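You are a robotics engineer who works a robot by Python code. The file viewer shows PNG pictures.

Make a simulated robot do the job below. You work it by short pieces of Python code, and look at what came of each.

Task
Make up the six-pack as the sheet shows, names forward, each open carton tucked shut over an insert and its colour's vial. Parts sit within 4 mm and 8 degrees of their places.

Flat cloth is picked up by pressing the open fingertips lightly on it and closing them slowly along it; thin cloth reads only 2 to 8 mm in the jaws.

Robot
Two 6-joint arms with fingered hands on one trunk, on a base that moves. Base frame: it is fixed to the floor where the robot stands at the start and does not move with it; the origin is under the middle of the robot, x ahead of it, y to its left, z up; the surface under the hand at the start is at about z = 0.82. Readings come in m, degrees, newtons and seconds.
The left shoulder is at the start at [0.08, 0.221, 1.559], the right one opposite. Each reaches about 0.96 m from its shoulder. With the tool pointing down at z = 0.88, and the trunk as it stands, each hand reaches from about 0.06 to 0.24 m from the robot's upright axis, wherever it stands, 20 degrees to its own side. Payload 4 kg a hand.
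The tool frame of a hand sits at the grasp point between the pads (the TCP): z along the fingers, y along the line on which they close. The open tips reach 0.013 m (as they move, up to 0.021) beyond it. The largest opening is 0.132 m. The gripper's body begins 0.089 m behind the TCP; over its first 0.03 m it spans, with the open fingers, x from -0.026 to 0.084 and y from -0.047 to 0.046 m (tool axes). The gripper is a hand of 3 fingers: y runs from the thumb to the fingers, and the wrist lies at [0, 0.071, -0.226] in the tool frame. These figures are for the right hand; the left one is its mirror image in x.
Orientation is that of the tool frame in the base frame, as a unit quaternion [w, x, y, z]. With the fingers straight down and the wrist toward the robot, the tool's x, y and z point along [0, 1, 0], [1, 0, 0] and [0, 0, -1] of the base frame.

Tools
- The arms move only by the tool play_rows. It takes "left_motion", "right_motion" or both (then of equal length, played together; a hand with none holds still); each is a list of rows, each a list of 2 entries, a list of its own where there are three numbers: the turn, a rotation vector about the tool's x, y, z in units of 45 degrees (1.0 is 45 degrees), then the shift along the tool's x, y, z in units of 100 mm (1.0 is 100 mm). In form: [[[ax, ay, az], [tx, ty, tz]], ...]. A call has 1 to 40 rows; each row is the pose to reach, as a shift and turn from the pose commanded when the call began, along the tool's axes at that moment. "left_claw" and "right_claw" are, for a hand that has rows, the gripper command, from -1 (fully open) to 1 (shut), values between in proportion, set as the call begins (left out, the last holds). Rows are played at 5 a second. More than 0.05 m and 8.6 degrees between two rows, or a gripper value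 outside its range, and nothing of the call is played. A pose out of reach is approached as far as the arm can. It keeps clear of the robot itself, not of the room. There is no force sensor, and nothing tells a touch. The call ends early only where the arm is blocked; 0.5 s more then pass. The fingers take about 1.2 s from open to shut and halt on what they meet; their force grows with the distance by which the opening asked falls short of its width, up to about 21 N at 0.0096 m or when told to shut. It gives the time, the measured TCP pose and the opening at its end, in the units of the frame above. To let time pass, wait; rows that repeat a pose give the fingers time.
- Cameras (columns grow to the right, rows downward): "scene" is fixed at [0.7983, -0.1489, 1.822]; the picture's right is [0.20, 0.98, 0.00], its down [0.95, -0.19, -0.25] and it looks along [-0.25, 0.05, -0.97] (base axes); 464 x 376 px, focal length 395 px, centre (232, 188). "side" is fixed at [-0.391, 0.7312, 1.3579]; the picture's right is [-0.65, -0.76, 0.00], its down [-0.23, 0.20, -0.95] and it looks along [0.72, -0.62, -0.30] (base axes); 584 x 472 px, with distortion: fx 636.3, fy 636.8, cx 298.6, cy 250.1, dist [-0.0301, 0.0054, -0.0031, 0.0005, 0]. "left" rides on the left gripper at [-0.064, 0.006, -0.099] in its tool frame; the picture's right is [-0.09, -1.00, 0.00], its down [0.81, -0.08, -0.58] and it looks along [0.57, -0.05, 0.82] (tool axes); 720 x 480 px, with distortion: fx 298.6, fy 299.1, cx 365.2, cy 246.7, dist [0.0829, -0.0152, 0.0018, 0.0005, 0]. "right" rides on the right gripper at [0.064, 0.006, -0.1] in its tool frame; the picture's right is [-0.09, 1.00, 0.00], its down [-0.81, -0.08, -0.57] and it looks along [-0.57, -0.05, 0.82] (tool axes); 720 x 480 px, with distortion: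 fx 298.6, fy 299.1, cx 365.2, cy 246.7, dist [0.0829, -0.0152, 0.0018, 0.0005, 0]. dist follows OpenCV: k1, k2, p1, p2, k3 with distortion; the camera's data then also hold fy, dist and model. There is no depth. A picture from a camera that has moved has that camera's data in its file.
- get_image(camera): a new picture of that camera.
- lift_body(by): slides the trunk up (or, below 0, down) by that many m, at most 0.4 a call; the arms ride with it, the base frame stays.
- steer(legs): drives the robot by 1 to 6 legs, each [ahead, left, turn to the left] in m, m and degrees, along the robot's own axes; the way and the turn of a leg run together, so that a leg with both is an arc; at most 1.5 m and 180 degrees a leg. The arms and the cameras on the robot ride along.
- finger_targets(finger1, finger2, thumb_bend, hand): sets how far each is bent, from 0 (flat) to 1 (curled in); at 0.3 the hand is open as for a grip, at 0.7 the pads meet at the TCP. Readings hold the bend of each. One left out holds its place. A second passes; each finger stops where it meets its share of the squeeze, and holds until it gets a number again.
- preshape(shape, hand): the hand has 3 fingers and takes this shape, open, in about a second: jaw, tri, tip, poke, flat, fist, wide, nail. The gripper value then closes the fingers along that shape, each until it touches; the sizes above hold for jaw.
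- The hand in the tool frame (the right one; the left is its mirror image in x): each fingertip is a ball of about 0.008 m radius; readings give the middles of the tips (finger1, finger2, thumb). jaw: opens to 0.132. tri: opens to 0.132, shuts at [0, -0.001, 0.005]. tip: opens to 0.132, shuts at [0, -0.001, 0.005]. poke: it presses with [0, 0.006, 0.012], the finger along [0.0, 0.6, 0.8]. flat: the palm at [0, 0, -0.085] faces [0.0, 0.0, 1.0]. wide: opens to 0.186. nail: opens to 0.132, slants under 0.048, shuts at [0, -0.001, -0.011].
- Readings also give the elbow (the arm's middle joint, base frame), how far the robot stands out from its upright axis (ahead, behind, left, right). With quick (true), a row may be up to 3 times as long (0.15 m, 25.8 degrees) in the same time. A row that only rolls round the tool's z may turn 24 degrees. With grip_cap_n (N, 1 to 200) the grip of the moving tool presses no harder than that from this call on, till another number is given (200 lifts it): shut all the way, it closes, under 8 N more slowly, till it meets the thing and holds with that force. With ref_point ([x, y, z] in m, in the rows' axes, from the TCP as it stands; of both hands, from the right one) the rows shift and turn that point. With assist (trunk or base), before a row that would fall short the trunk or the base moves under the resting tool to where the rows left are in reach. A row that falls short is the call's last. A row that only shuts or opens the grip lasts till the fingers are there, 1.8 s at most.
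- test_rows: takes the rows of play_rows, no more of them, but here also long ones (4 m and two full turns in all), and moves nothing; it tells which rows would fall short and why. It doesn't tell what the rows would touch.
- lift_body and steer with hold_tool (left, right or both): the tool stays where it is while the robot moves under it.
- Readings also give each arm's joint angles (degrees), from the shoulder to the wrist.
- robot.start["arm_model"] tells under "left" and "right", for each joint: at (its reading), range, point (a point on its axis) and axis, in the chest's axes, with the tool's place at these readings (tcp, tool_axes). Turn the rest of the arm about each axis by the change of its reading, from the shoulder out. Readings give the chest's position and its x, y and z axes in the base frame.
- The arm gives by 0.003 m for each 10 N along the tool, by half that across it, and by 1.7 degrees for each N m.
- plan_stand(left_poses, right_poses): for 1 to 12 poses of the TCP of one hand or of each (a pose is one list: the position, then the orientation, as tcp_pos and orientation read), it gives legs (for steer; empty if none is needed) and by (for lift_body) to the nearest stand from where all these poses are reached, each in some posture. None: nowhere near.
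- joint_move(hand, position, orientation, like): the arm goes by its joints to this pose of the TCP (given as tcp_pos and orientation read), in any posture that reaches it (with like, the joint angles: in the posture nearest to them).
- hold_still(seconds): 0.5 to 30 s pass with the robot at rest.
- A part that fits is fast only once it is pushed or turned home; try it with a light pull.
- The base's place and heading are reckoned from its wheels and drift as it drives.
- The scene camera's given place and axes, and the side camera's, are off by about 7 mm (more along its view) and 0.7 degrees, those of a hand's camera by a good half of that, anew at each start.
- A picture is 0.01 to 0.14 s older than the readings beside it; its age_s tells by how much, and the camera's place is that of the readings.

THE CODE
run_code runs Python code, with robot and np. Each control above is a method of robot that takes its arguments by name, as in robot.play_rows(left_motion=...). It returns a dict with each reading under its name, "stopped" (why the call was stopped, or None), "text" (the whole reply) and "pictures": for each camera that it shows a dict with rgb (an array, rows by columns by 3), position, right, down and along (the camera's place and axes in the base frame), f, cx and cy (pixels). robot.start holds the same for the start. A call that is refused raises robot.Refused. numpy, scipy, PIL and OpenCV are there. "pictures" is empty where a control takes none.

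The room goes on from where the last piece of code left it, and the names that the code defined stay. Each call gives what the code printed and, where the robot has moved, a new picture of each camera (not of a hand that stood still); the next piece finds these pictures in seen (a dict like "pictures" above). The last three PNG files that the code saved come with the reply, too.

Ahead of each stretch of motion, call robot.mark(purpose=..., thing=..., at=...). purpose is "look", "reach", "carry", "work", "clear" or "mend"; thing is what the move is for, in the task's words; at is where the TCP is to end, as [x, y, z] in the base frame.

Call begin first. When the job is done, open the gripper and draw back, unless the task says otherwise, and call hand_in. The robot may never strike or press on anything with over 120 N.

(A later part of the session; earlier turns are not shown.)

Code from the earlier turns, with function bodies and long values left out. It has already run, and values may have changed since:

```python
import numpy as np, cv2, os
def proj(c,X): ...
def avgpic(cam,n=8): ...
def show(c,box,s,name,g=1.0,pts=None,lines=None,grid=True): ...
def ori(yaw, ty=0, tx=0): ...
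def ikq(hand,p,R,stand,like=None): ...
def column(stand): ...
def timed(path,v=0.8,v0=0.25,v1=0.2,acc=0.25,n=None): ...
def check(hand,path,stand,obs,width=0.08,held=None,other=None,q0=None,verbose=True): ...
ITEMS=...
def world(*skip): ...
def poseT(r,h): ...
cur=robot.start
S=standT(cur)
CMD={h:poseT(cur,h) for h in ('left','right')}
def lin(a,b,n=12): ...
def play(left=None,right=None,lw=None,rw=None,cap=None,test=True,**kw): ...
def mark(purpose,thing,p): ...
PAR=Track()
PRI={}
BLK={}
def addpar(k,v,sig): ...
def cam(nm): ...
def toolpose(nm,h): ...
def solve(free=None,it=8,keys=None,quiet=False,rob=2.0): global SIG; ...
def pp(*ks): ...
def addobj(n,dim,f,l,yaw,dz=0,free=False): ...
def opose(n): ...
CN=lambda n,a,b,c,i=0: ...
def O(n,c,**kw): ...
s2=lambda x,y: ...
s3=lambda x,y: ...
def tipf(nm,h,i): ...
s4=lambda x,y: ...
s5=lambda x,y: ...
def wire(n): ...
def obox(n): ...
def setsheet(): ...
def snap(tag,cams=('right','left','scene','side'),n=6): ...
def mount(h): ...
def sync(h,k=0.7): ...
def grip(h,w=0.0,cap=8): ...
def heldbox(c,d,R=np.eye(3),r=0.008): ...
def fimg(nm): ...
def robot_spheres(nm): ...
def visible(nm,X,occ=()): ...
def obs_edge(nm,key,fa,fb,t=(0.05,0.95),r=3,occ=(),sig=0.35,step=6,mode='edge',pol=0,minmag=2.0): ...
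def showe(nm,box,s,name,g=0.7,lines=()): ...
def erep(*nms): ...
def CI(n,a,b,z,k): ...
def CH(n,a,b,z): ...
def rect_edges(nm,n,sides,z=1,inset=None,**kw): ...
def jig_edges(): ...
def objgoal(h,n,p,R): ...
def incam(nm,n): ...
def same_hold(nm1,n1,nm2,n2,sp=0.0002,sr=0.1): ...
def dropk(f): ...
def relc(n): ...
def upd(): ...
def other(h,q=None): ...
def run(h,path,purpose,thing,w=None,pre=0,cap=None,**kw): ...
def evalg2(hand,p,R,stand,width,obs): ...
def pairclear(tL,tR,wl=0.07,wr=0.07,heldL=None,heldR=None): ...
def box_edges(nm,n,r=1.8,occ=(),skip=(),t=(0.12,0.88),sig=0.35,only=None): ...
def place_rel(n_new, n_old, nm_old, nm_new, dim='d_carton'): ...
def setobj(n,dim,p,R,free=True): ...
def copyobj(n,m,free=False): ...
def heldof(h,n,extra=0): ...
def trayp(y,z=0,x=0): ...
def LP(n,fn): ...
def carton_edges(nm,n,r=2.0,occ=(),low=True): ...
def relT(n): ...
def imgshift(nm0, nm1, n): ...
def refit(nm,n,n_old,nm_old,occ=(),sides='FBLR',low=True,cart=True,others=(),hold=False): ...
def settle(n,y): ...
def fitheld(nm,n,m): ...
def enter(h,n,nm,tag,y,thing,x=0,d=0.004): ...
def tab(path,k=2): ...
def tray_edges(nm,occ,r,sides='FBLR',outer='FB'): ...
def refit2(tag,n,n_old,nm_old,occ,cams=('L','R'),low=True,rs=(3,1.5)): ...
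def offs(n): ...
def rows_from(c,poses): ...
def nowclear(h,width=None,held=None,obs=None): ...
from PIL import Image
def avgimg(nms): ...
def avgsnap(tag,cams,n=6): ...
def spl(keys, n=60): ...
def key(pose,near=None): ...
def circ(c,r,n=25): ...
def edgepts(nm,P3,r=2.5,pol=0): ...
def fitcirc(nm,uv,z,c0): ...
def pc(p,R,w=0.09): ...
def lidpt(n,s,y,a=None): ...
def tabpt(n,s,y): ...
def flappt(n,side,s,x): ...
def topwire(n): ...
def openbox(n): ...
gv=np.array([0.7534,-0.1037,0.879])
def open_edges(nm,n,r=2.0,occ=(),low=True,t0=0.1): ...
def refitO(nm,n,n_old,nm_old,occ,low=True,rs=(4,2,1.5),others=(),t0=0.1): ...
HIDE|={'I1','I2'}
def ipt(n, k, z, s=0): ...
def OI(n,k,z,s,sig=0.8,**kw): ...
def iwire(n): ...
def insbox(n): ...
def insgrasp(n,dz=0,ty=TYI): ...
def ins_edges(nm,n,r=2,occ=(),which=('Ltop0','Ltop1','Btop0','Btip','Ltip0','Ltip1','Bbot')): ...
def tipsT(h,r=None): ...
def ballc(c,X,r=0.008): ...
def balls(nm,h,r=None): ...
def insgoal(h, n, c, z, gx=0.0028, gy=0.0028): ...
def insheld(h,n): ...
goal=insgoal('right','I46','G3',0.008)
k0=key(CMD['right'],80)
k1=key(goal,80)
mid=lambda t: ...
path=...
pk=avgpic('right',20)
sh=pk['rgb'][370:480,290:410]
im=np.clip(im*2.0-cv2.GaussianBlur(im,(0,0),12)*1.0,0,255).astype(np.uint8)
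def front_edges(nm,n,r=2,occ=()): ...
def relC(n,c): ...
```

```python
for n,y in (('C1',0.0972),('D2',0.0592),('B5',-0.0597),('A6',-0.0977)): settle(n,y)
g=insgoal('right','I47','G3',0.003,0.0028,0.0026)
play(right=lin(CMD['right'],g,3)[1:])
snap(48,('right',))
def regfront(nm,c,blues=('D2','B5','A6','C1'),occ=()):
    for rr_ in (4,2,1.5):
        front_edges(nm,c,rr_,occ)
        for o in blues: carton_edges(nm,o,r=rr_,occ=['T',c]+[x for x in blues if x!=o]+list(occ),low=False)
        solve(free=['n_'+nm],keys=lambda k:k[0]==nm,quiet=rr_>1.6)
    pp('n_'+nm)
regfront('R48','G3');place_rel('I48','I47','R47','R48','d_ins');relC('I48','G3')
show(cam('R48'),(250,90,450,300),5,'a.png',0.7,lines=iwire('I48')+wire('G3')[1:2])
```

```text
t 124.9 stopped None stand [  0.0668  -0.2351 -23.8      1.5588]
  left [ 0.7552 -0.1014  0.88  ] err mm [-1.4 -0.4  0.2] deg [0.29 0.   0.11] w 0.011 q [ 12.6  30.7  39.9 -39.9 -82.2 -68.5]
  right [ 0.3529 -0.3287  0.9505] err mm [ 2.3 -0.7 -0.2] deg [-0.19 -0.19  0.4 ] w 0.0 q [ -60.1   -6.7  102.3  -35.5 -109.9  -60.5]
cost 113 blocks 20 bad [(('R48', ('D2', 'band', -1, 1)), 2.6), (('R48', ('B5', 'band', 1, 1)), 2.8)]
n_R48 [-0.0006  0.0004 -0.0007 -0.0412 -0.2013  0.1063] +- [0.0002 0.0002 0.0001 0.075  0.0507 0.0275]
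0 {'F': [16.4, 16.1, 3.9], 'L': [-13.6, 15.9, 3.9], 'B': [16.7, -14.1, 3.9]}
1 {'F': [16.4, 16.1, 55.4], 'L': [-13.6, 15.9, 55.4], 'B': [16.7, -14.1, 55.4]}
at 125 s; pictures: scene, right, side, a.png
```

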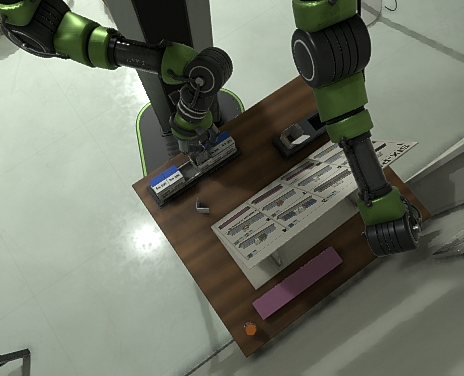

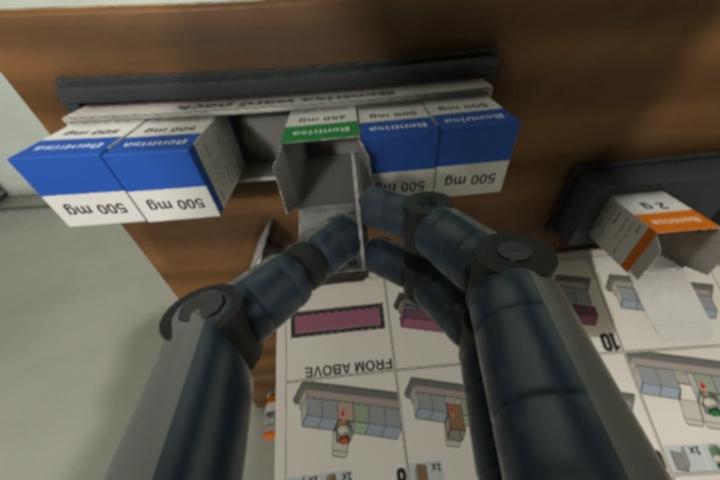

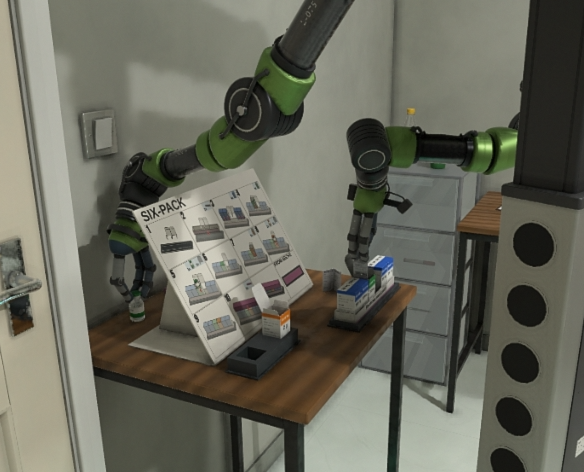

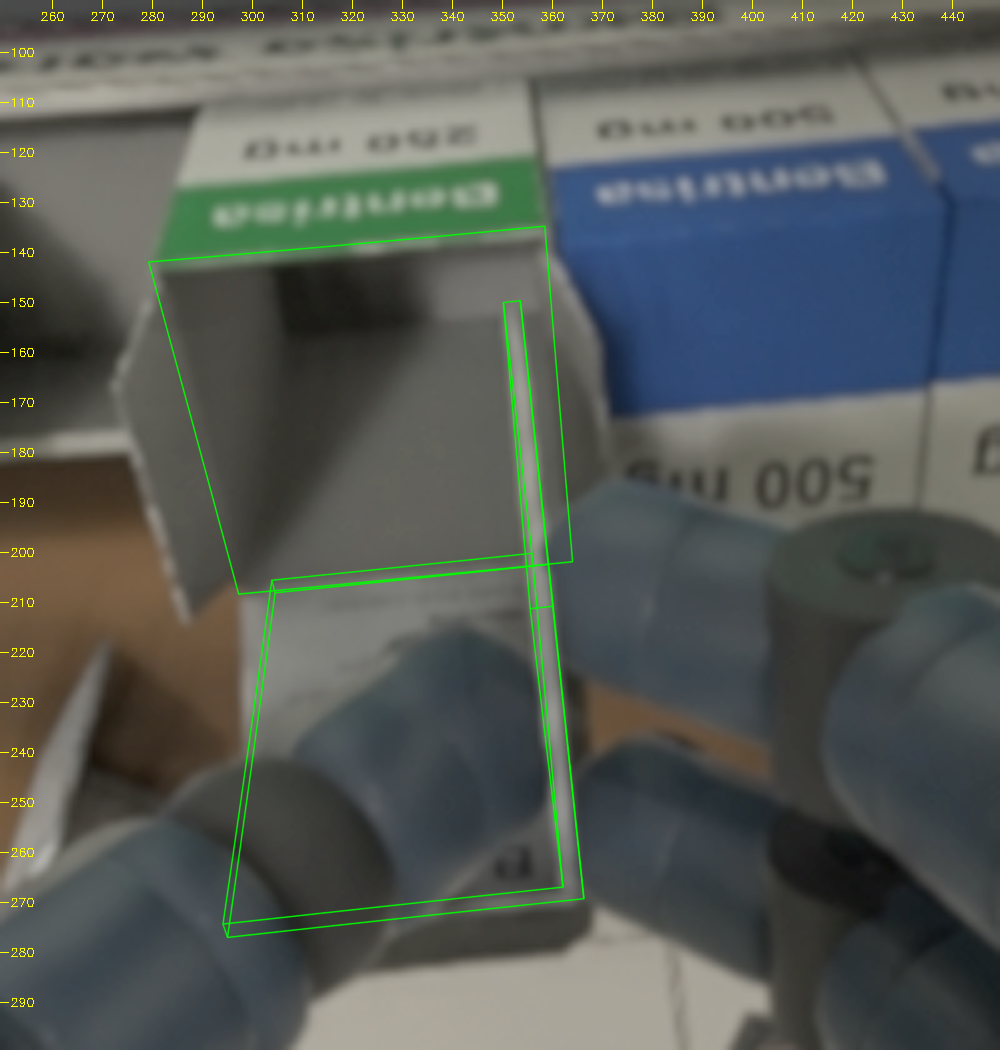

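```python
g1=insgoal('right','I48','G3',-0.005,0.0024,0.0024);g2=insgoal('right','I48','G3',-0.024,0.0014,0.0014)
mark('carry','insert',g2[0])
play(right=lin(CMD['right'],g1,4)[1:]+lin(g1,g2,5)[1:])
snap(49,('right',))
regfront('R49','G3');place_rel('I49','I48','R48','R49','d_ins');relC('I49','G3')
show(cam('R49'),(250,110,450,320),5,'a.png',0.7,lines=iwire('I49')+wire('G3')[1:2])
```

```text
t 126.7 stopped None stand [  0.0668  -0.2351 -23.8      1.5588]
  left [ 0.7552 -0.1014  0.8799] err mm [-1.3 -0.3  0.1] deg [0.29 0.   0.11] w 0.0133 q [ 12.6  30.7  39.9 -39.9 -82.2 -68.5]
  right [ 0.3521 -0.329   0.9222] err mm [ 1.1 -1.9 -0.6] deg [-0.24 -0.03  0.37] w 0.0 q [ -60.2   -6.3   97.4  -34.5 -106.6  -57.3]
cost 87 blocks 16 bad [(('R49', ('D2', 'band', -1, 1)), array([-0.7,  4.1, -3.3]))]
n_R49 [-0.0002  0.0002  0.0004  0.0367  0.2403  0.1135] +- [0.0002 0.0002 0.0001 0.0734 0.0465 0.0267]
0 {'F': [16.1, 17.2, -24.0], 'L': [-14.0, 17.3, -24.1], 'B': [16.0, -13.0, -23.9]}
1 {'F': [16.1, 17.5, 27.4], 'L': [-14.0, 17.6, 27.4], 'B': [15.9, -12.7, 27.6]}
at 127 s; pictures: scene, right, side, a.png
```

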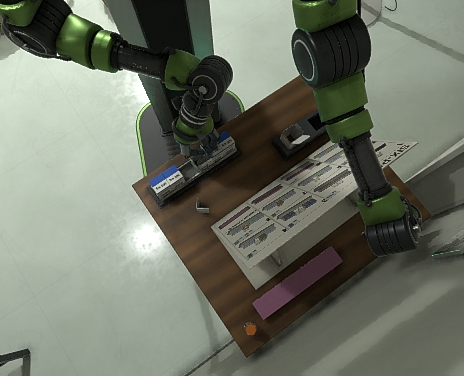

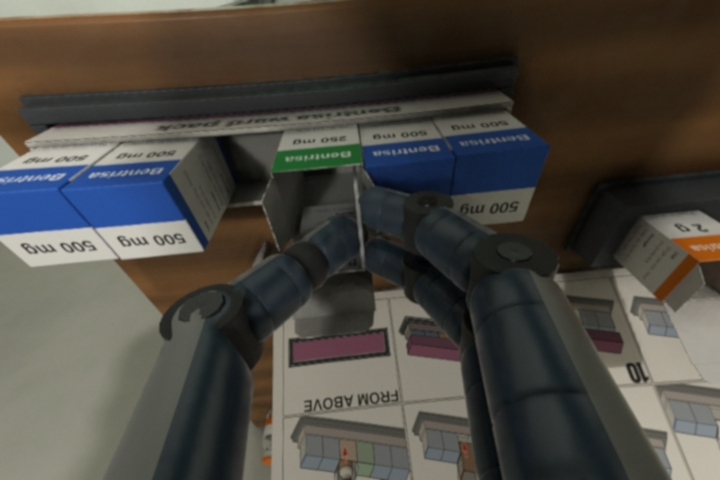

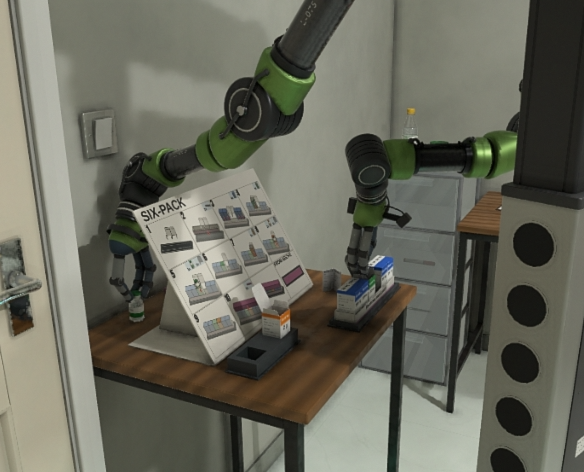

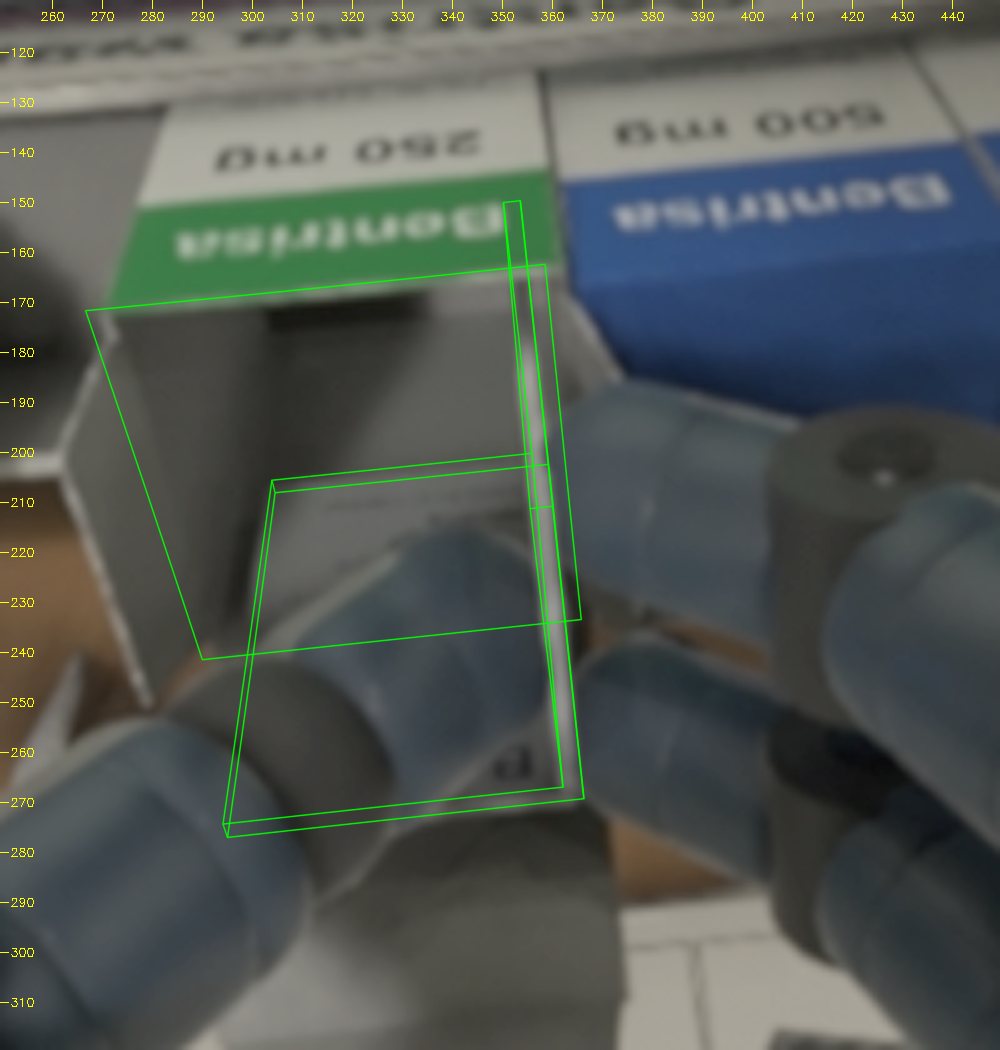

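```python
g=(CMD['right'][0]+[0.0011,0.0015,-0.0005],CMD['right'][1])
play(right=[g,g])
mark('clear','insert',g[0]+[0,0,0.03])
grip('right',0.012,4)
snap(50,('right','left','scene','side'))
show(cam('R50'),(240,110,450,320),5,'a.png',0.6)
show(cam('L50'),(280,130,490,300),4,'b.png',0.7,lines=[circ(gv,0.0111),circ([gv[0],gv[1],0.821],0.0145)]);print(cur['left_fingertips'])
```

```text
t 127.8 stopped None stand [  0.0668  -0.2351 -23.8      1.5588]
  left [ 0.7552 -0.1015  0.88  ] err mm [-1.3 -0.5  0.2] deg [0.29 0.   0.11] w 0.0135 q [ 12.6  30.7  39.9 -39.9 -82.2 -68.5]
  right [ 0.3535 -0.3268  0.9228] err mm [ 1.4 -1.2  0.5] deg [-0.24 -0.03  0.37] w 0.0 q [ -60.3   -6.    97.1  -34.5 -106.7  -57.2]
t 128.9 stopped None stand [  0.0668  -0.2351 -23.8      1.5588]
  left [ 0.7552 -0.1014  0.8799] err mm [-1.3 -0.3  0.1] deg [0.29 0.   0.11] w 0.0118 q [ 12.6  30.7  39.9 -39.9 -82.2 -68.5]
  right [ 0.3535 -0.3268  0.9228] err mm [ 1.4 -1.2  0.5] deg [-0.24 -0.03  0.37] w 0.0106 q [ -60.3   -6.    97.1  -34.5 -106.7  -57.2]
[[-0.0124, 0.0165, 0.0056], [0.0124, 0.014, 0.0042], [0.0006, -0.014, 0.0037]]
at 129 s; pictures: scene, right, side, a.png, b.png
```

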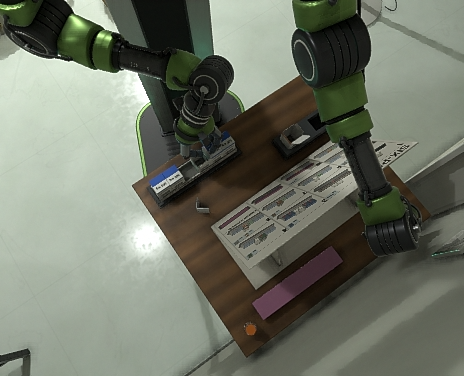

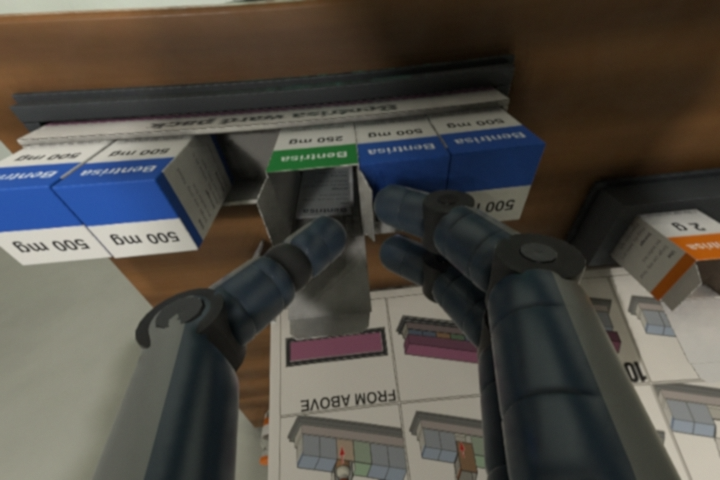

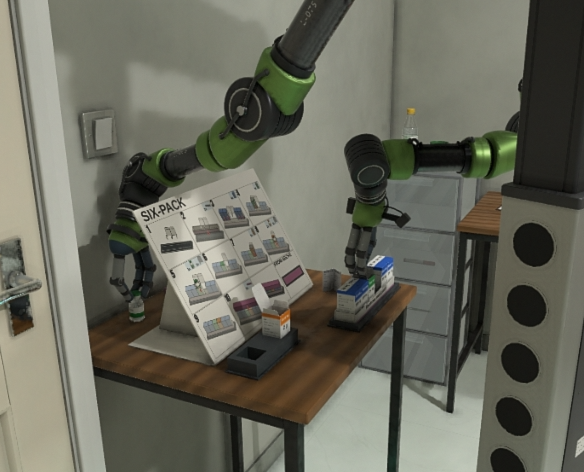

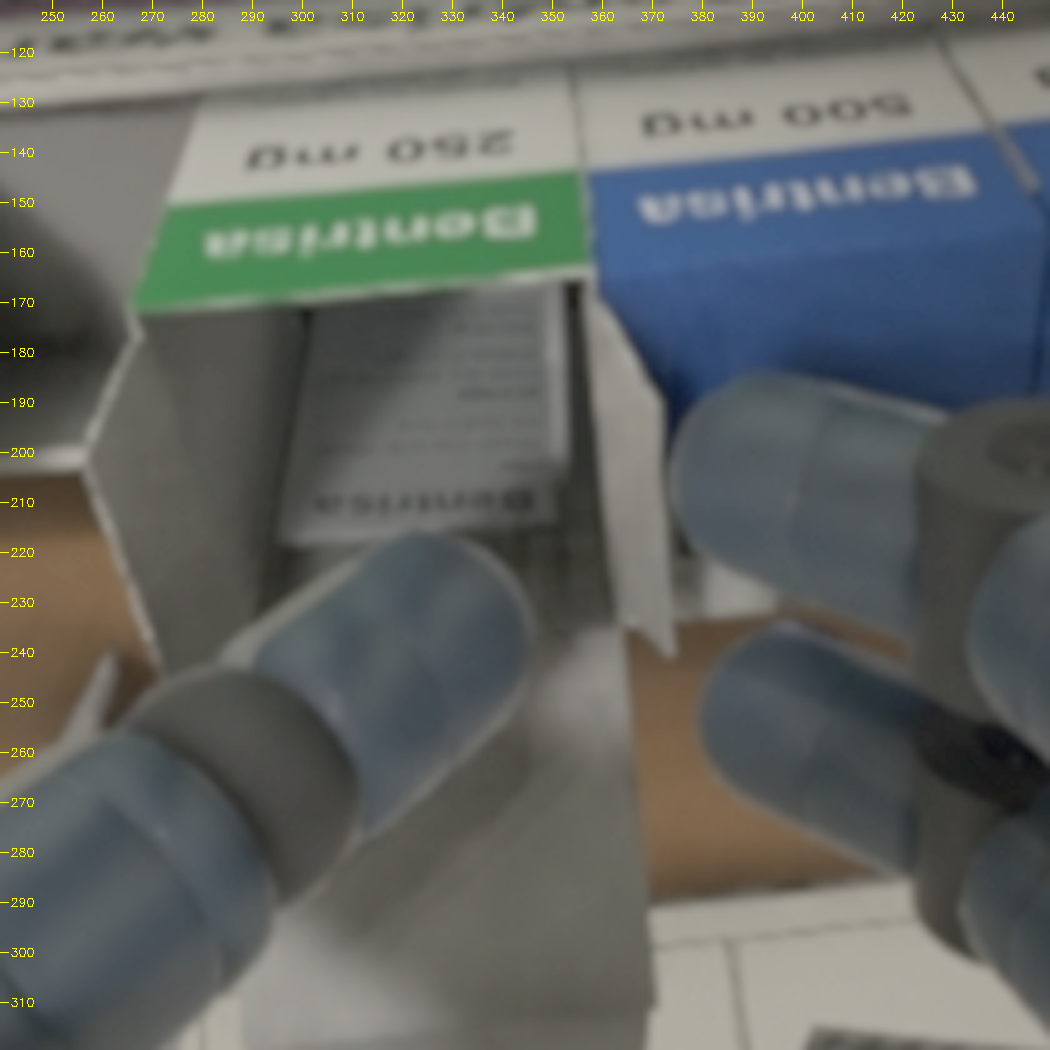

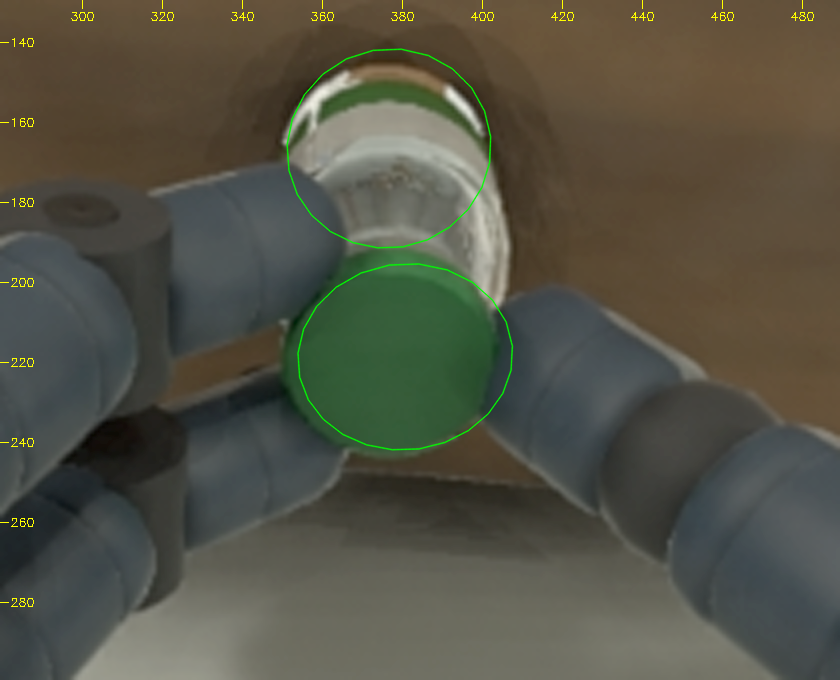

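```python
for o in ('G3',): PRI['o_G3'][0][:]=PAR['o_G3'];PRI['o_G3'][1][:4]=[0.0005,0.0015,1e-8,1]
dropk(lambda k:k[0] in('R47','R48','R49'))
O('G3',(-1,-1,1),R50=(265.8,170.5));O('G3',(-1,1,1),R50=(358,162.3));O('G3',(1,1,1),R50=(364.3,235))
solve(free=['n_R50','o_G3'],keys=lambda k:k[0]=='R50',quiet=True)
for rr_ in (2,1.5):
    front_edges('R50','G3',rr_);O('G3',(1,1,1),R50=(364.3,235))
    for o in ('B5','C1','D2'): carton_edges('R50',o,r=rr_+1,occ=['T','G3']+[x for x in ('D2','B5','A6','C1') if x!=o],low=False)
    dropk(lambda k:k[0]=='R50' and k[1][0] in('D2','C1') and k[1][1]=='band')
    solve(free=['n_R50','o_G3'],keys=lambda k:k[0]=='R50')
print(offs('G3')*1000,PAR['o_G3'],PAR['n_R50'])
p_,R_=opose('G3');setobj('IG','d_ins',p_+R_@[0.0165,0.0165,0.0007],R_,False)
OI('IG','B',1,0,R50=(295.3,219));OI('IG','F',1,0,R50=(353.5,214.2));OI('IG','L',1,.5,sig=2,R50=(350,168))
solve(free=['o_IG']);relC('IG','G3')
showe('R50',(240,110,450,320),5,'a.png',0.6,lines=iwire('IG')+topwire('G3'))
pv=opose('G3')[0]+[-0.001,-0.001,0.0668+0.023]
for yaw in (90,105,255,270,285):
    for ty in (0,):
        print(yaw,[ (lambda r:(round(float(r[0]),3),r[2]))(evalg2('left',pv+[0,0,dz],ori(yaw,ty),S,0.012,{**world('G3_flaps','G3_body'),'col':column(S)})) for dz in (0,0.045)])
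```

```text
cost 60 blocks 15 bad []
cost 51 blocks 15 bad []
[ 0.1121 21.4554  3.044 ] [ 0.352  -0.3433  0.0083 -0.5557  0.      0.    ] [ 0.0001  0.0005 -0.0005 -0.0822  0.1654  0.0314]
cost 5 blocks 3 bad [(('R50', 'IG', 'L', 1, 0.5), array([-0.9, -3. ]))]
0 {'F': [17.7, 14.1, -66.1], 'L': [-12.4, 15.6, -66.1], 'B': [16.2, -16.0, -66.1]}
1 {'F': [17.7, 14.1, -14.6], 'L': [-12.4, 15.6, -14.6], 'B': [16.2, -16.0, -14.6]}
90 [(0.006, array([-36., -22., 109.,  23., -54., 142.])), (0.027, array([-36., -22., 117.,  22., -61., 145.]))]
105 [(0.009, array([-40., -23., 110.,  10., -49., 165.])), (0.03, array([-40., -23., 118.,   9., -56., 167.]))]
255 [(0.009, array([ -50.,   -3.,   93.,  -24., -123.,  -39.])), (0.03, array([ -50.,   -4.,  101.,  -26., -130.,  -43.]))]
270 [(0.006, array([ -47.,   -2.,   92.,  -15., -127.,  -24.])), (0.027, array([ -47.,   -2.,  100.,  -17., -134.,  -27.]))]
285 [(0.003, array([ -44.,   -1.,   91.,   -6., -129.,   -9.])), (0.024, array([ -44.,   -2.,   99.,   -7., -137.,  -10.]))]
at 129 s; pictures: a.png
```

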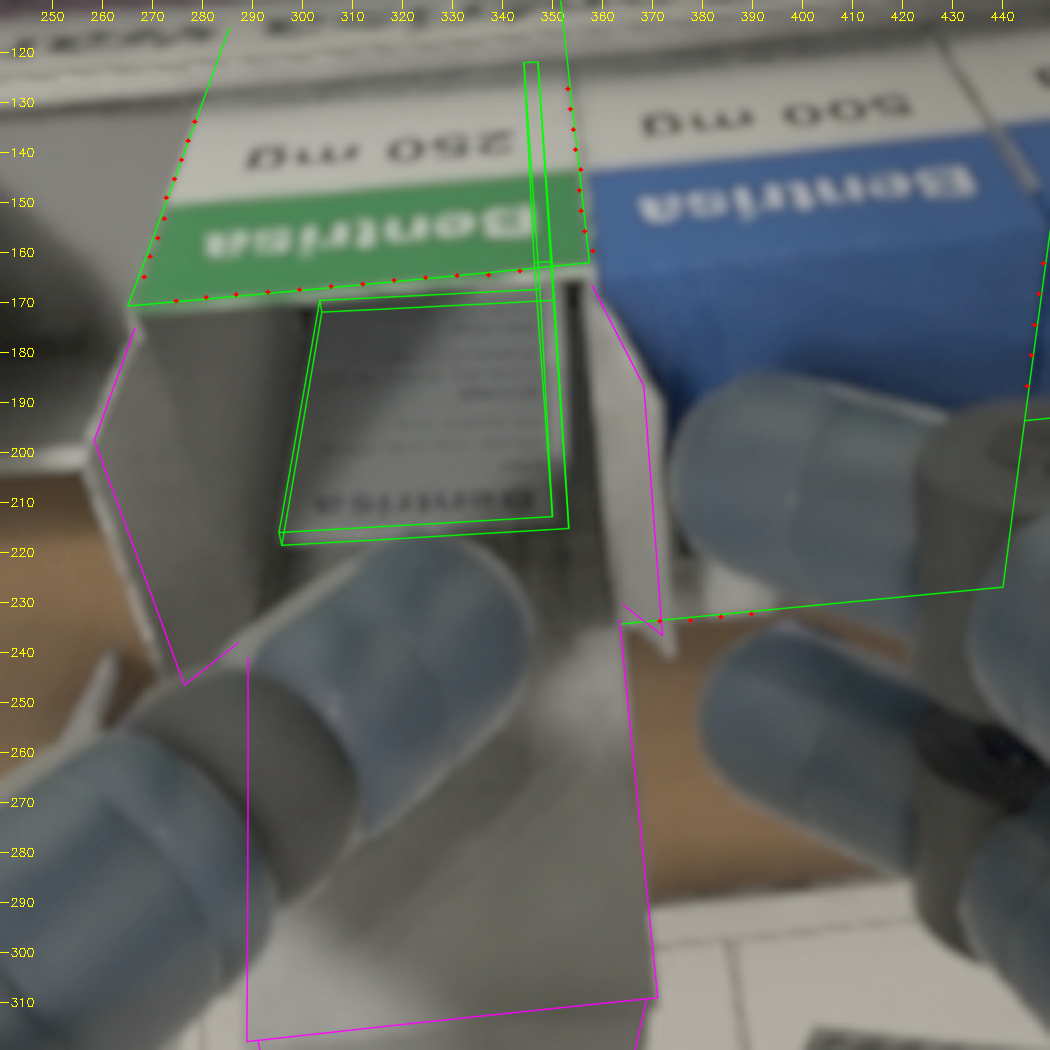

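```python
def finger_chain(hand,wf,wt=None):
    # dense spheres of the three fingers; wf, wt: |y| of the finger and thumb tip centres
    wt=wf if wt is None else wt;P_=[];r_=[]
    for x,s,w,z0 in ((0.012,1,wf,0.0052),(-0.012,1,wf,0.0052),(0,-1,wt,0.004)):
        kn=np.interp(w,[0.008,0.043,0.074],[0.044,0.052,0.054]);dj=np.interp(w,[0.008,0.043,0.074],[0.028,0.052,0.065]);dz=np.interp(w,[0.008,0.043,0.074],[-0.013,-0.02,-0.021])
        pts=np.array([[x,s*w,z0],[x,s*dj,dz],[x,s*kn,-0.053],[x,s*0.036,-0.075]])
        for t in np.linspace(0,0.85,7): P_.append(pts[0]+(pts[1]-pts[0])*t);r_.append(0.008+0.0005*t)
        for t in np.linspace(0,0.85,7): P_.append(pts[1]+(pts[2]-pts[1])*t);r_.append(0.0105)
        for t in (0,.5,1): P_.append(pts[2]+(pts[3]-pts[2])*t);r_.append(0.014-0.002*t)
    return np.array(P_),np.array(r_)
def topcloud(n):
    L,t,fl=PAR['top'];C={}
    C['lid']=np.array([lidpt(n,s,y) for s in np.linspace(0,L,20) for y in np.linspace(-.0185,.0185,19)])
    C['tab']=np.array([tabpt(n,s,y*(0.0178 if s<0.007 else 0.0178-(s-0.007))) for s in np.linspace(0,t,8) for y in np.linspace(-1,1,19)])
    for sd,nm in ((1,'fL'),(-1,'fR')): C[nm]=np.array([flappt(n,sd,s,x*(0.017-0.003*s/fl)) for s in np.linspace(0,fl,8) for x in np.linspace(-1,1,17)])
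    p,R=opose(n);C['rim']=np.array([p+R@[a,b,0.0668] for u in np.linspace(-.019,.019,20) for a,b in ((u,.0186),(u,-.0186),(.0186,u),(-.0186,u))])
    return C
def topclear(hand,pose,wf,wt,C):
    P_,r_=finger_chain(hand,wf,wt);W=pose[0]+P_@pose[1].T
    return {k:round(float((np.linalg.norm(W[:,None]-v[None],axis=2)-r_[:,None]).min()*1000),1) for k,v in C.items()}
PAR['top'][2]=0.0115;PAR['a_G3'][:]=[117,27,112,105]
C=topcloud('G3');pc0,Rc0=opose('G3')
for yaw in (90,112,120,128,135,143,180,217,225,232):
    R=ori(yaw)
    for hh in np.arange(0.012,0.03,0.0005):
        p=pc0+Rc0@[-0.0012,-0.0016,0.0668+hh]-R@[-0.001,0.0025,0]
        d=topclear('left',(p,R),0.0155,0.014,C)
        if min(d['fL'],d['fR'],d['rim'])>=0.5: break
    print(yaw,'tcp over rim',round(hh*1000,1),d,ikq('left',p,R,S).round(0),ikq('left',p+[0,0,0.045],R,S).round(0)[4:])
```

```text
90 tcp over rim 23.0 {'lid': 8.4, 'tab': 18.3, 'fL': 5.5, 'fR': 0.8, 'rim': 10.3} [-36. -21. 109.  23. -54. 142.] [-61. 146.]
112 tcp over rim 22.5 {'lid': 13.2, 'tab': 19.1, 'fL': 2.9, 'fR': 0.8, 'rim': 9.3} [-42. -22. 110.   1. -48. 178.] [-55. 178.]
120 tcp over rim 21.5 {'lid': 11.2, 'tab': 14.3, 'fL': 1.8, 'fR': 0.5, 'rim': 8.3} [ -45.  -22.  109.   -7.  -48. -168.] [ -55. -170.]
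128 tcp over rim 20.5 {'lid': 8.1, 'tab': 9.5, 'fL': 1.1, 'fR': 0.7, 'rim': 7.3} [ -47.  -22.  109.  -16.  -50. -155.] [ -57. -158.]
135 tcp over rim 19.0 {'lid': 3.6, 'tab': 5.0, 'fL': 0.5, 'fR': 0.9, 'rim': 5.9} [ -49.  -21.  108.  -22.  -53. -144.] [ -60. -148.]
143 tcp over rim 18.5 {'lid': -0.8, 'tab': -0.0, 'fL': 0.6, 'fR': 2.1, 'rim': 5.3} [ -51.  -20.  108.  -28.  -57. -134.] [ -64. -137.]
180 tcp over rim 21.0 {'lid': -7.4, 'tab': -9.6, 'fL': 6.9, 'fR': 0.6, 'rim': 8.3} [-55. -15. 104. -39. -82. -98.] [ -88. -102.]
217 tcp over rim 24.5 {'lid': 0.1, 'tab': -1.8, 'fL': 10.4, 'fR': 0.5, 'rim': 11.3} [ -54.   -8.   99.  -37. -106.  -70.] [-112.  -75.]
225 tcp over rim 24.5 {'lid': 3.4, 'tab': 2.5, 'fL': 8.9, 'fR': 0.5, 'rim': 11.3} [ -54.   -7.   97.  -35. -110.  -64.] [-116.  -69.]
232 tcp over rim 24.5 {'lid': 6.9, 'tab': 6.5, 'fL': 7.8, 'fR': 0.5, 'rim': 11.3} [ -53.   -6.   96.  -33. -114.  -59.] [-120.  -64.]
at 129 s; pictures: none, as the robot has not moved
```

```python
ITEMS.pop('gv',None)
k0=key(CMD['left'],270);print(np.round(k0,4))
pathL=spl([k0,(k0[0]-0.002,k0[1],0.895,268,0),(0.7515,-0.102,0.91,255,0),(0.75,-0.103,0.93,238,-1)])
check('left',pathL,S,world(),0.012)
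k1=key(CMD['right'],90)
pathR=spl([k1,(k1[0]-0.002,k1[1]-0.006,0.945,91,-7,-3),(0.352,-0.39,0.968,95,-7,-2),(0.37,-0.505,0.975,100,-7,0)])
check('right',pathR,S,world(),0.012,other=other('right'))
mark('carry','green vial',[0.352,-0.345,0.915])
play(left=timed(pathL,v=0.4,v0=0.1,v1=0.2,acc=0.1),right=timed(pathR,v=0.6,v0=0.2))
snap(51)
show(cam('L51'),(280,130,490,300),4,'b.png',0.7);print(cur['left_fingertips'])
```

```text
[  0.7565  -0.101    0.8798 270.       0.3     -0.    ]
left len 3.8 qmin [  12.   18.   40.  -40.  -85. -104.] qmax [ 12.  31.  68. -39. -75. -69.] near {'sheet': (0.02, 0, 28), 'strutL': (0.026, 0, 7), 'wall': (0.016, 0, 6), 'switch': (0.008, 5, 25)}
right len 4.1 qmin [ -60.  -16.   98.  -40. -109.  -94.] qmax [-30.  -7. 114. -34. -88. -57.] near {'C1': (0.024, 0, 14), 'D2': (0.012, 0, 14), 'G3_body': (0.011, 0, 24), 'G3_flaps': (0.001, 0, 24), 'G3_lid': (0.013, 0, 19)}
t 131.9 stopped None stand [  0.0668  -0.2351 -23.8      1.5588]
  left [ 0.7504 -0.1025  0.9293] err mm [ 0.4  0.5 -0.7] deg [ 0.21  0.06 -0.05] w 0.0118 q [  12.6   18.7   67.6  -39.1  -74.8 -104.3]
  right [ 0.3724 -0.5058  0.9753] err mm [ 2.4 -0.8  0.3] deg [0.16 0.14 0.  ] w 0.0107 q [-30.1 -14.9 113.4 -39.3 -88.7 -94. ]
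[[-0.0124, 0.0165, 0.0056], [0.0124, 0.014, 0.0042], [0.0006, -0.014, 0.0037]]
at 132 s; pictures: scene, right, left, side, b.png
```

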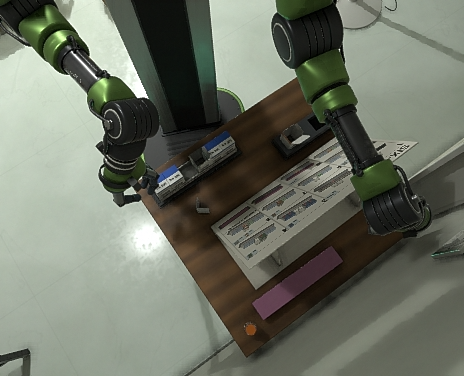

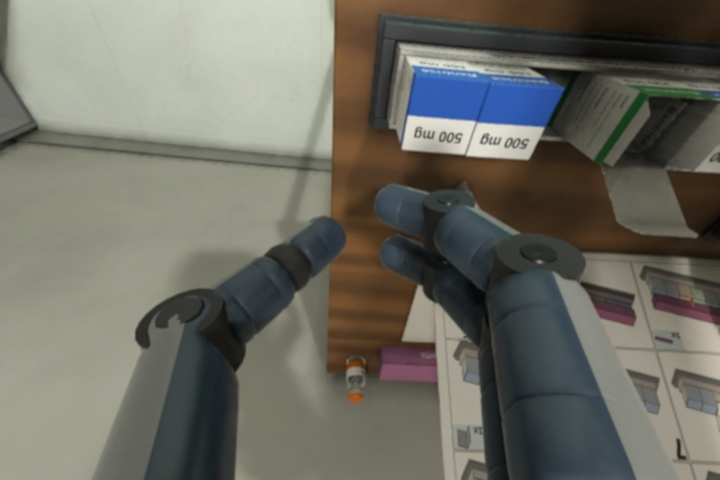

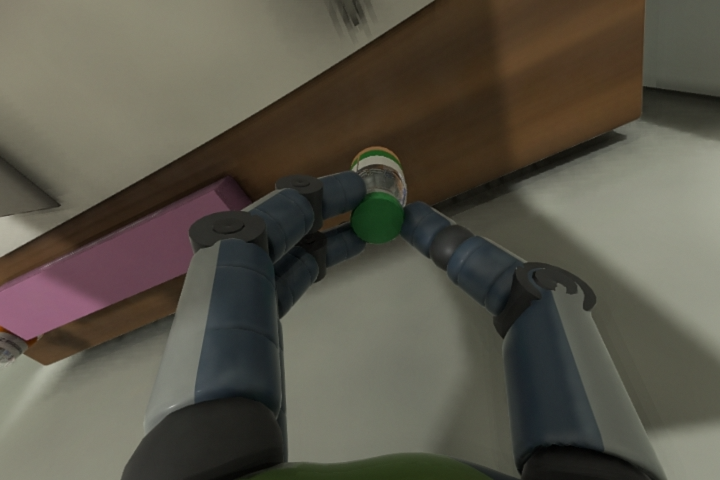

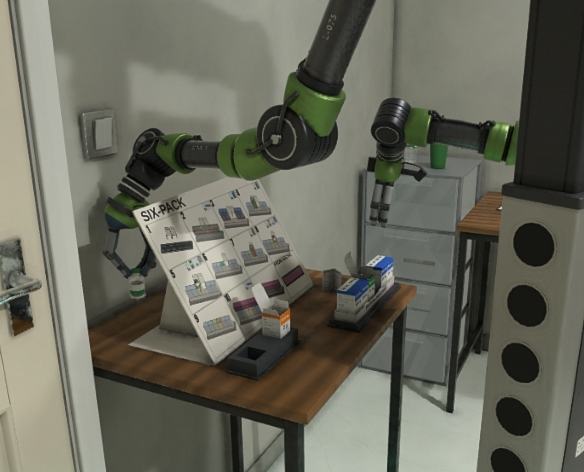

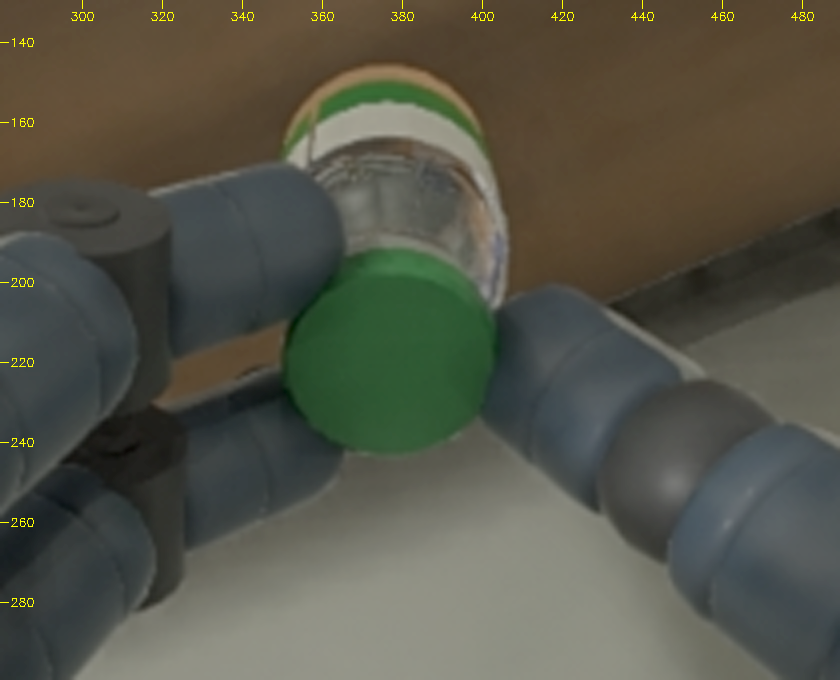

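```python
hv=(np.array([[-0.001,0.0025,z] for z in (0.02,0.033,0.046)]),np.full(3,0.0165))
R135=ori(134.5);pH=pc0+Rc0@[-0.0012,-0.0022,0.0668+0.058+0.008]-R135@[-0.001,0.0025,0]
k0=key(CMD['left'],240)
keys=[k0,(0.751,-0.103,0.96,231,-1),(0.748,-0.103,0.985,228,-1),(0.733,-0.105,1.035,229,-2),(0.724,-0.112,1.11,228,0),(0.69,-0.13,1.168,222,-1),(0.60,-0.17,1.175,205,-3),(0.48,-0.24,1.09,175,-3),(0.375,-0.305,1.015,145,-1),(pH[0],pH[1]+0.005,0.985,135.5,0),list(pH)+[134.5,0]]
path=spl(keys,90)
check('left',path,S,world(),0.012,held=hv,other=other('left'));print(len(timed(path,v=0.8,v1=0.12)))
```

```text
left len 16.0 qmin [ -49.  -25.   68.  -39. -105. -149.] qmax [  13.   18.  135.  -19.  -60. -104.] near {'sheet': (0.023, 5, 7), 'wall': (0.028, 3, 5), 'switch': (0.022, 5, 3), 'D2': (0.012, 59, 27), 'G3_body': (0.002, 59, 27), 'G3_flaps': (-0.008, 59, 27), 'G3_lid': (0.009, 59, 27), 'other': (0.031, 57, 3)}
23
at 132 s; pictures: none, as the robot has not moved
```

```python
run('left',path,'carry','green vial',v=0.8,v0=0.2,v1=0.1,acc=0.2)
snap(52)
a=show(cam('L52'),(270,90,490,300),4,None,0.7,lines=wire('G3')[1:2]+topwire('G3'));b=show(cam('R52'),(560,60,720,270),4,None,0.7,lines=wire('G3')[1:2]+topwire('G3'))
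Image.fromarray(np.hstack([a,b])).save('a.png')
```

```text
t 137.6 stopped None stand [  0.0668  -0.2351 -23.8      1.5587]
  left [ 0.3498 -0.3482  0.9605] err mm [-2.  -0.3 -1.5] deg [ 0.13 -0.09  0.25] w 0.0118 q [ -48.8  -21.5  116.2  -20.2  -59.9 -147.8]
  right [ 0.372  -0.5061  0.9754] err mm [ 2.  -1.1  0.4] deg [0.16 0.14 0.  ] w 0.0107 q [-30.  -14.7 113.3 -39.3 -88.7 -94.1]
at 138 s; pictures: scene, left, side, a.png
```

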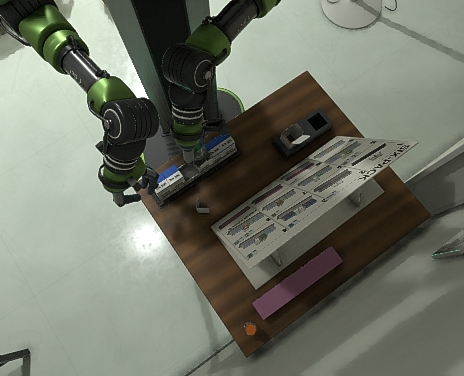

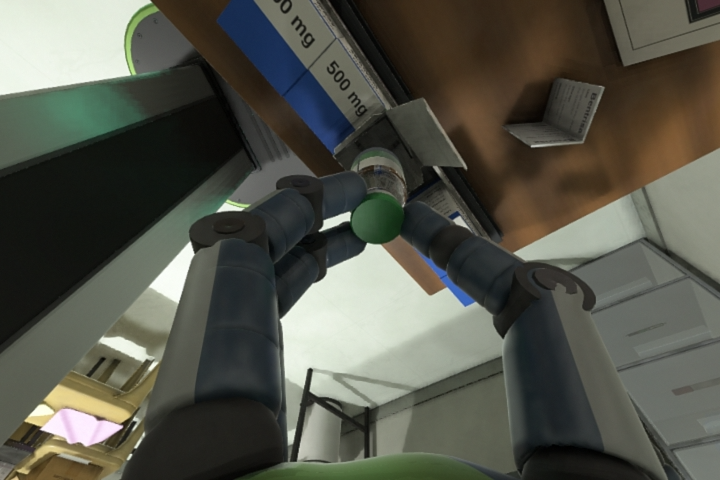

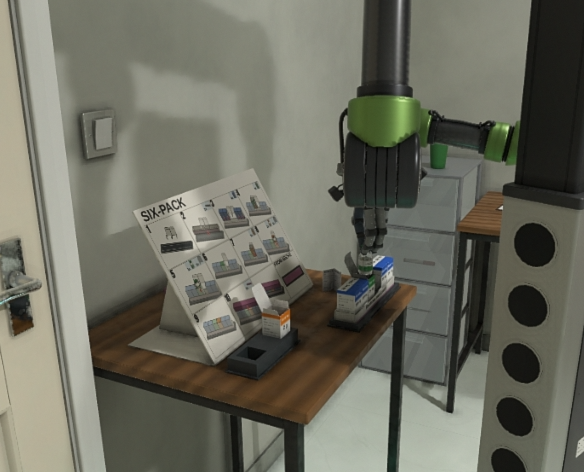

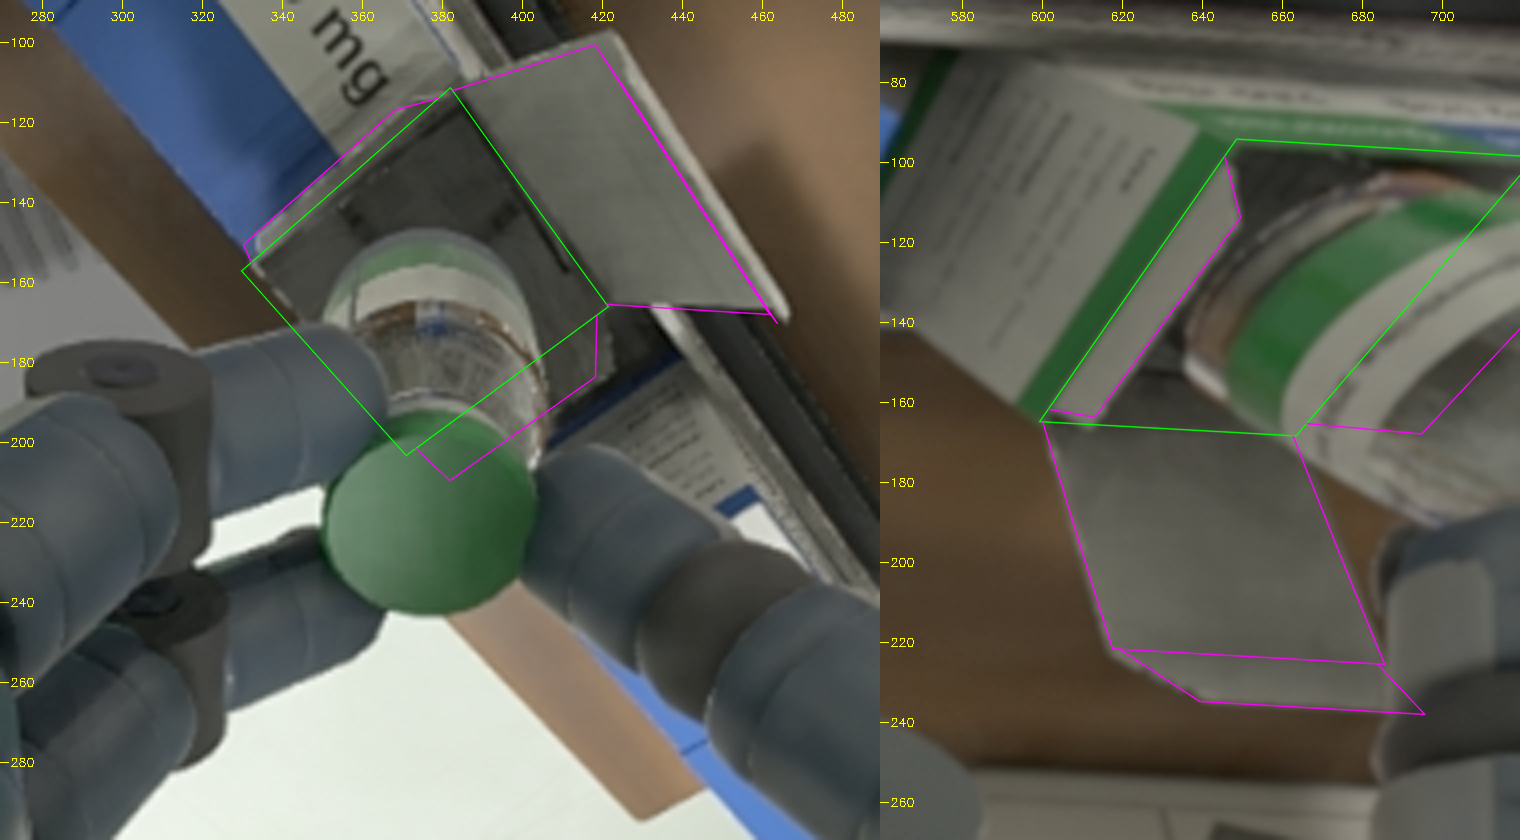

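```python
addpar('d_vial',[0.0145,0.0112,0.058],[0.0005,0.0003,0.001]);addpar('vb',[0.007,0.016,0.03,0.0545],[0.004,0.004,0.006,0.001])
def vring(n,k,th):
    p,R=opose(n);d=PAR['d_vial'];z,r={'b0':(PAR['vb'][0],d[0]),'b1':(PAR['vb'][1],d[0]),'lab':(PAR['vb'][2],d[0]),'capb':(PAR['vb'][3],d[1]),'cap':(d[2],d[1]),'base':(0.001,d[0]-0.0003)}[k]
    return p+np.c_[r*np.cos(th),r*np.sin(th),z+0*th]@R.T
def vwire(n): th=np.linspace(0,2*np.pi,31);return [vring(n,k,th) for k in ('base','b0','b1','lab','cap')]
def obs_ring(nm,n,k,span,r=2,back=False,sig=0.4,N=15,mask=None):
    c=cam(nm);p,R=opose(n);d=(c['position']-p)@R;th=np.arctan2(d[1],d[0])+(np.pi if back else 0)+np.radians(np.linspace(span[0],span[1],N))
    uv=edgepts(nm,vring(n,k,th),r);u0=proj(c,vring(n,k,th));T=np.gradient(u0,axis=0);T/=np.linalg.norm(T,axis=1)[:,None];nn=np.c_[-T[:,1],T[:,0]]
    ok=(uv[:,0]<715)&(uv[:,1]<475)
    if mask is not None: ok&=mask(uv)
    th,uv,nn=th[ok],uv[ok],nn[ok];sg=sig*np.sqrt(max(1,len(th)/3))
    BLK[(nm,(n,k))]=lambda:((proj(cam(nm),vring(n,k,th))-uv)*nn).sum(1)/sg;RING[(nm,n,k)]=uv
RING={}
addobj('V35','d_vial',0.7534,-0.1037,0);HIDE.add('V35');PRI['o_V35'][1][3]=1e-8
c35=cam('L35')
for k,uv,i in (('b0',(373,153.6),0),('b1',(374,159.2),1),('lab',(375,168.8),2)):
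    zs=np.linspace(0,0.045,200);d=c35['position']-gv;d[2]=0;d/=np.linalg.norm(d);v=proj(c35,np.array([0.7534,-0.1037,0.821])+d*0.0145+zs[:,None]*[0,0,1])[:,1];PAR['vb'][i]=np.interp(uv[1],v,zs)
print(PAR['vb'])
def vial_edges(nm,n,r=2,cap=True,rings=('b0','b1','lab'),span=(-45,45)):
    for k in rings: obs_ring(nm,n,k,span,r)
    if cap: obs_ring(nm,n,'cap',(-75,75),r,back=True);obs_ring(nm,n,'capb',(-25,40),r,N=7)
vial_edges('L35','V35',2,span=(-55,55));solve(free=['o_V35','vb','d_vial']);pp('o_V35','vb','d_vial')
# register the two views on the cartons
O('G3',(1,1,1),L52=(384.5,112));O('G3',(-1,1,1),L52=(332,154));O('G3',(1,-1,1),L52=(422,165.3),R52=(599.8,165.8));O('G3',(-1,-1,1),R52=(647.5,94.5))
for rr_ in (3,1.5):
    for o in ('C1','D2'): carton_edges('L52',o,r=rr_,occ=['T','G3']+[x for x in ('D2','C1') if x!=o],low=False)
    for o in ('A6','B5'): carton_edges('R52',o,r=rr_,occ=['T','G3']+[x for x in ('A6','B5') if x!=o],low=False)
    obs_edge('R52',('G3','band'),LP('G3',lambda h:[-h[0],-h[1],PAR['band'][1]]),LP('G3',lambda h:[h[0],-h[1],PAR['band'][1]]),r=rr_);obs_edge('R52',('G3','rim'),CN('G3',-1,-1,1),CN('G3',1,-1,1),r=rr_);obs_edge('R52',('G3','vb'),CN('G3',1,-1,0),CN('G3',1,-1,1),r=rr_,t=(0.45,0.95))
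    solve(free=['n_L52','n_R52','o_C1','o_D2','o_A6','o_B5'],keys=lambda k:k[0] in('L52','R52','R50'),quiet=rr_>2)
pp('n_L52','n_R52')
p_,R_=poseT(cur,'left');setobj('V52','d_vial',p_+R_@[-0.001,0.0025,0.0585],np.eye(3));PRI['o_V52'][1][:]=[0.003,0.003,0.001,1e-8,3,3]
for rr_ in (4,2,1.5):
    vial_edges('L52','V52',min(rr_,2.5),span=(-45,45))
    if rr_<3: vial_edges('R52','V52',3,cap=False,rings=('b0','b1'),span=(-70,40))
    solve(free=['o_V52'],quiet=rr_>1.6)
pp('o_V52');pc0,Rc0=opose('G3');print('foot in carton',((opose('V52')[0]-pc0)@Rc0*1000-[0,0,66.8]).round(1))
a=show(cam('L52'),(310,90,450,260),6,None,0.6,lines=wire('G3')[1:2]+vwire('V52')+iwire('IG')[1:2]);b=show(cam('R52'),(590,60,720,230),6,None,0.6,lines=wire('G3')[1:2]+vwire('V52')+iwire('IG')[1:2])
Image.fromarray(np.hstack([a,b])).save('a.png')
```

```text
[0.0077 0.0163 0.0294 0.0545]
cost 10 blocks 5 bad []
o_V35 [ 0.7533 -0.1037  0.      0.      0.      0.    ] +- [0.0004 0.0001 0.     0.     0.     0.    ]
vb [0.0077 0.0174 0.0302 0.0541] +- [0.0014 0.0013 0.0012 0.0008]
d_vial [0.0146 0.0113 0.0584] +- [0.0003 0.0002 0.0007]
cost 79 blocks 34 bad [(('L52', 'G3', (-1, 1, 1)), array([-0.5,  3.5])), (('R52', ('A6', 'v', -1, 1)), 2.0)]
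n_L52 [-0.0007  0.0004 -0.0002  0.0354  0.0917  0.0392] +- [0.0003 0.0003 0.0003 0.0851 0.0852 0.0899]
n_R52 [-0.0003  0.0005 -0.0006 -0.0436 -0.0016  0.1983] +- [0.0003 0.0003 0.0003 0.0775 0.0722 0.0743]
cost 84 blocks 7 bad [(('L52', ('V52', 'b0')), 2.0)]
o_V52 [ 0.3482 -0.3444  0.0818 -0.     -0.1588  0.9418] +- [0.0002 0.0002 0.0001 0.     0.2743 0.3009]
foot in carton [-3.8 -1.2  6.7]
at 138 s; pictures: a.png
```

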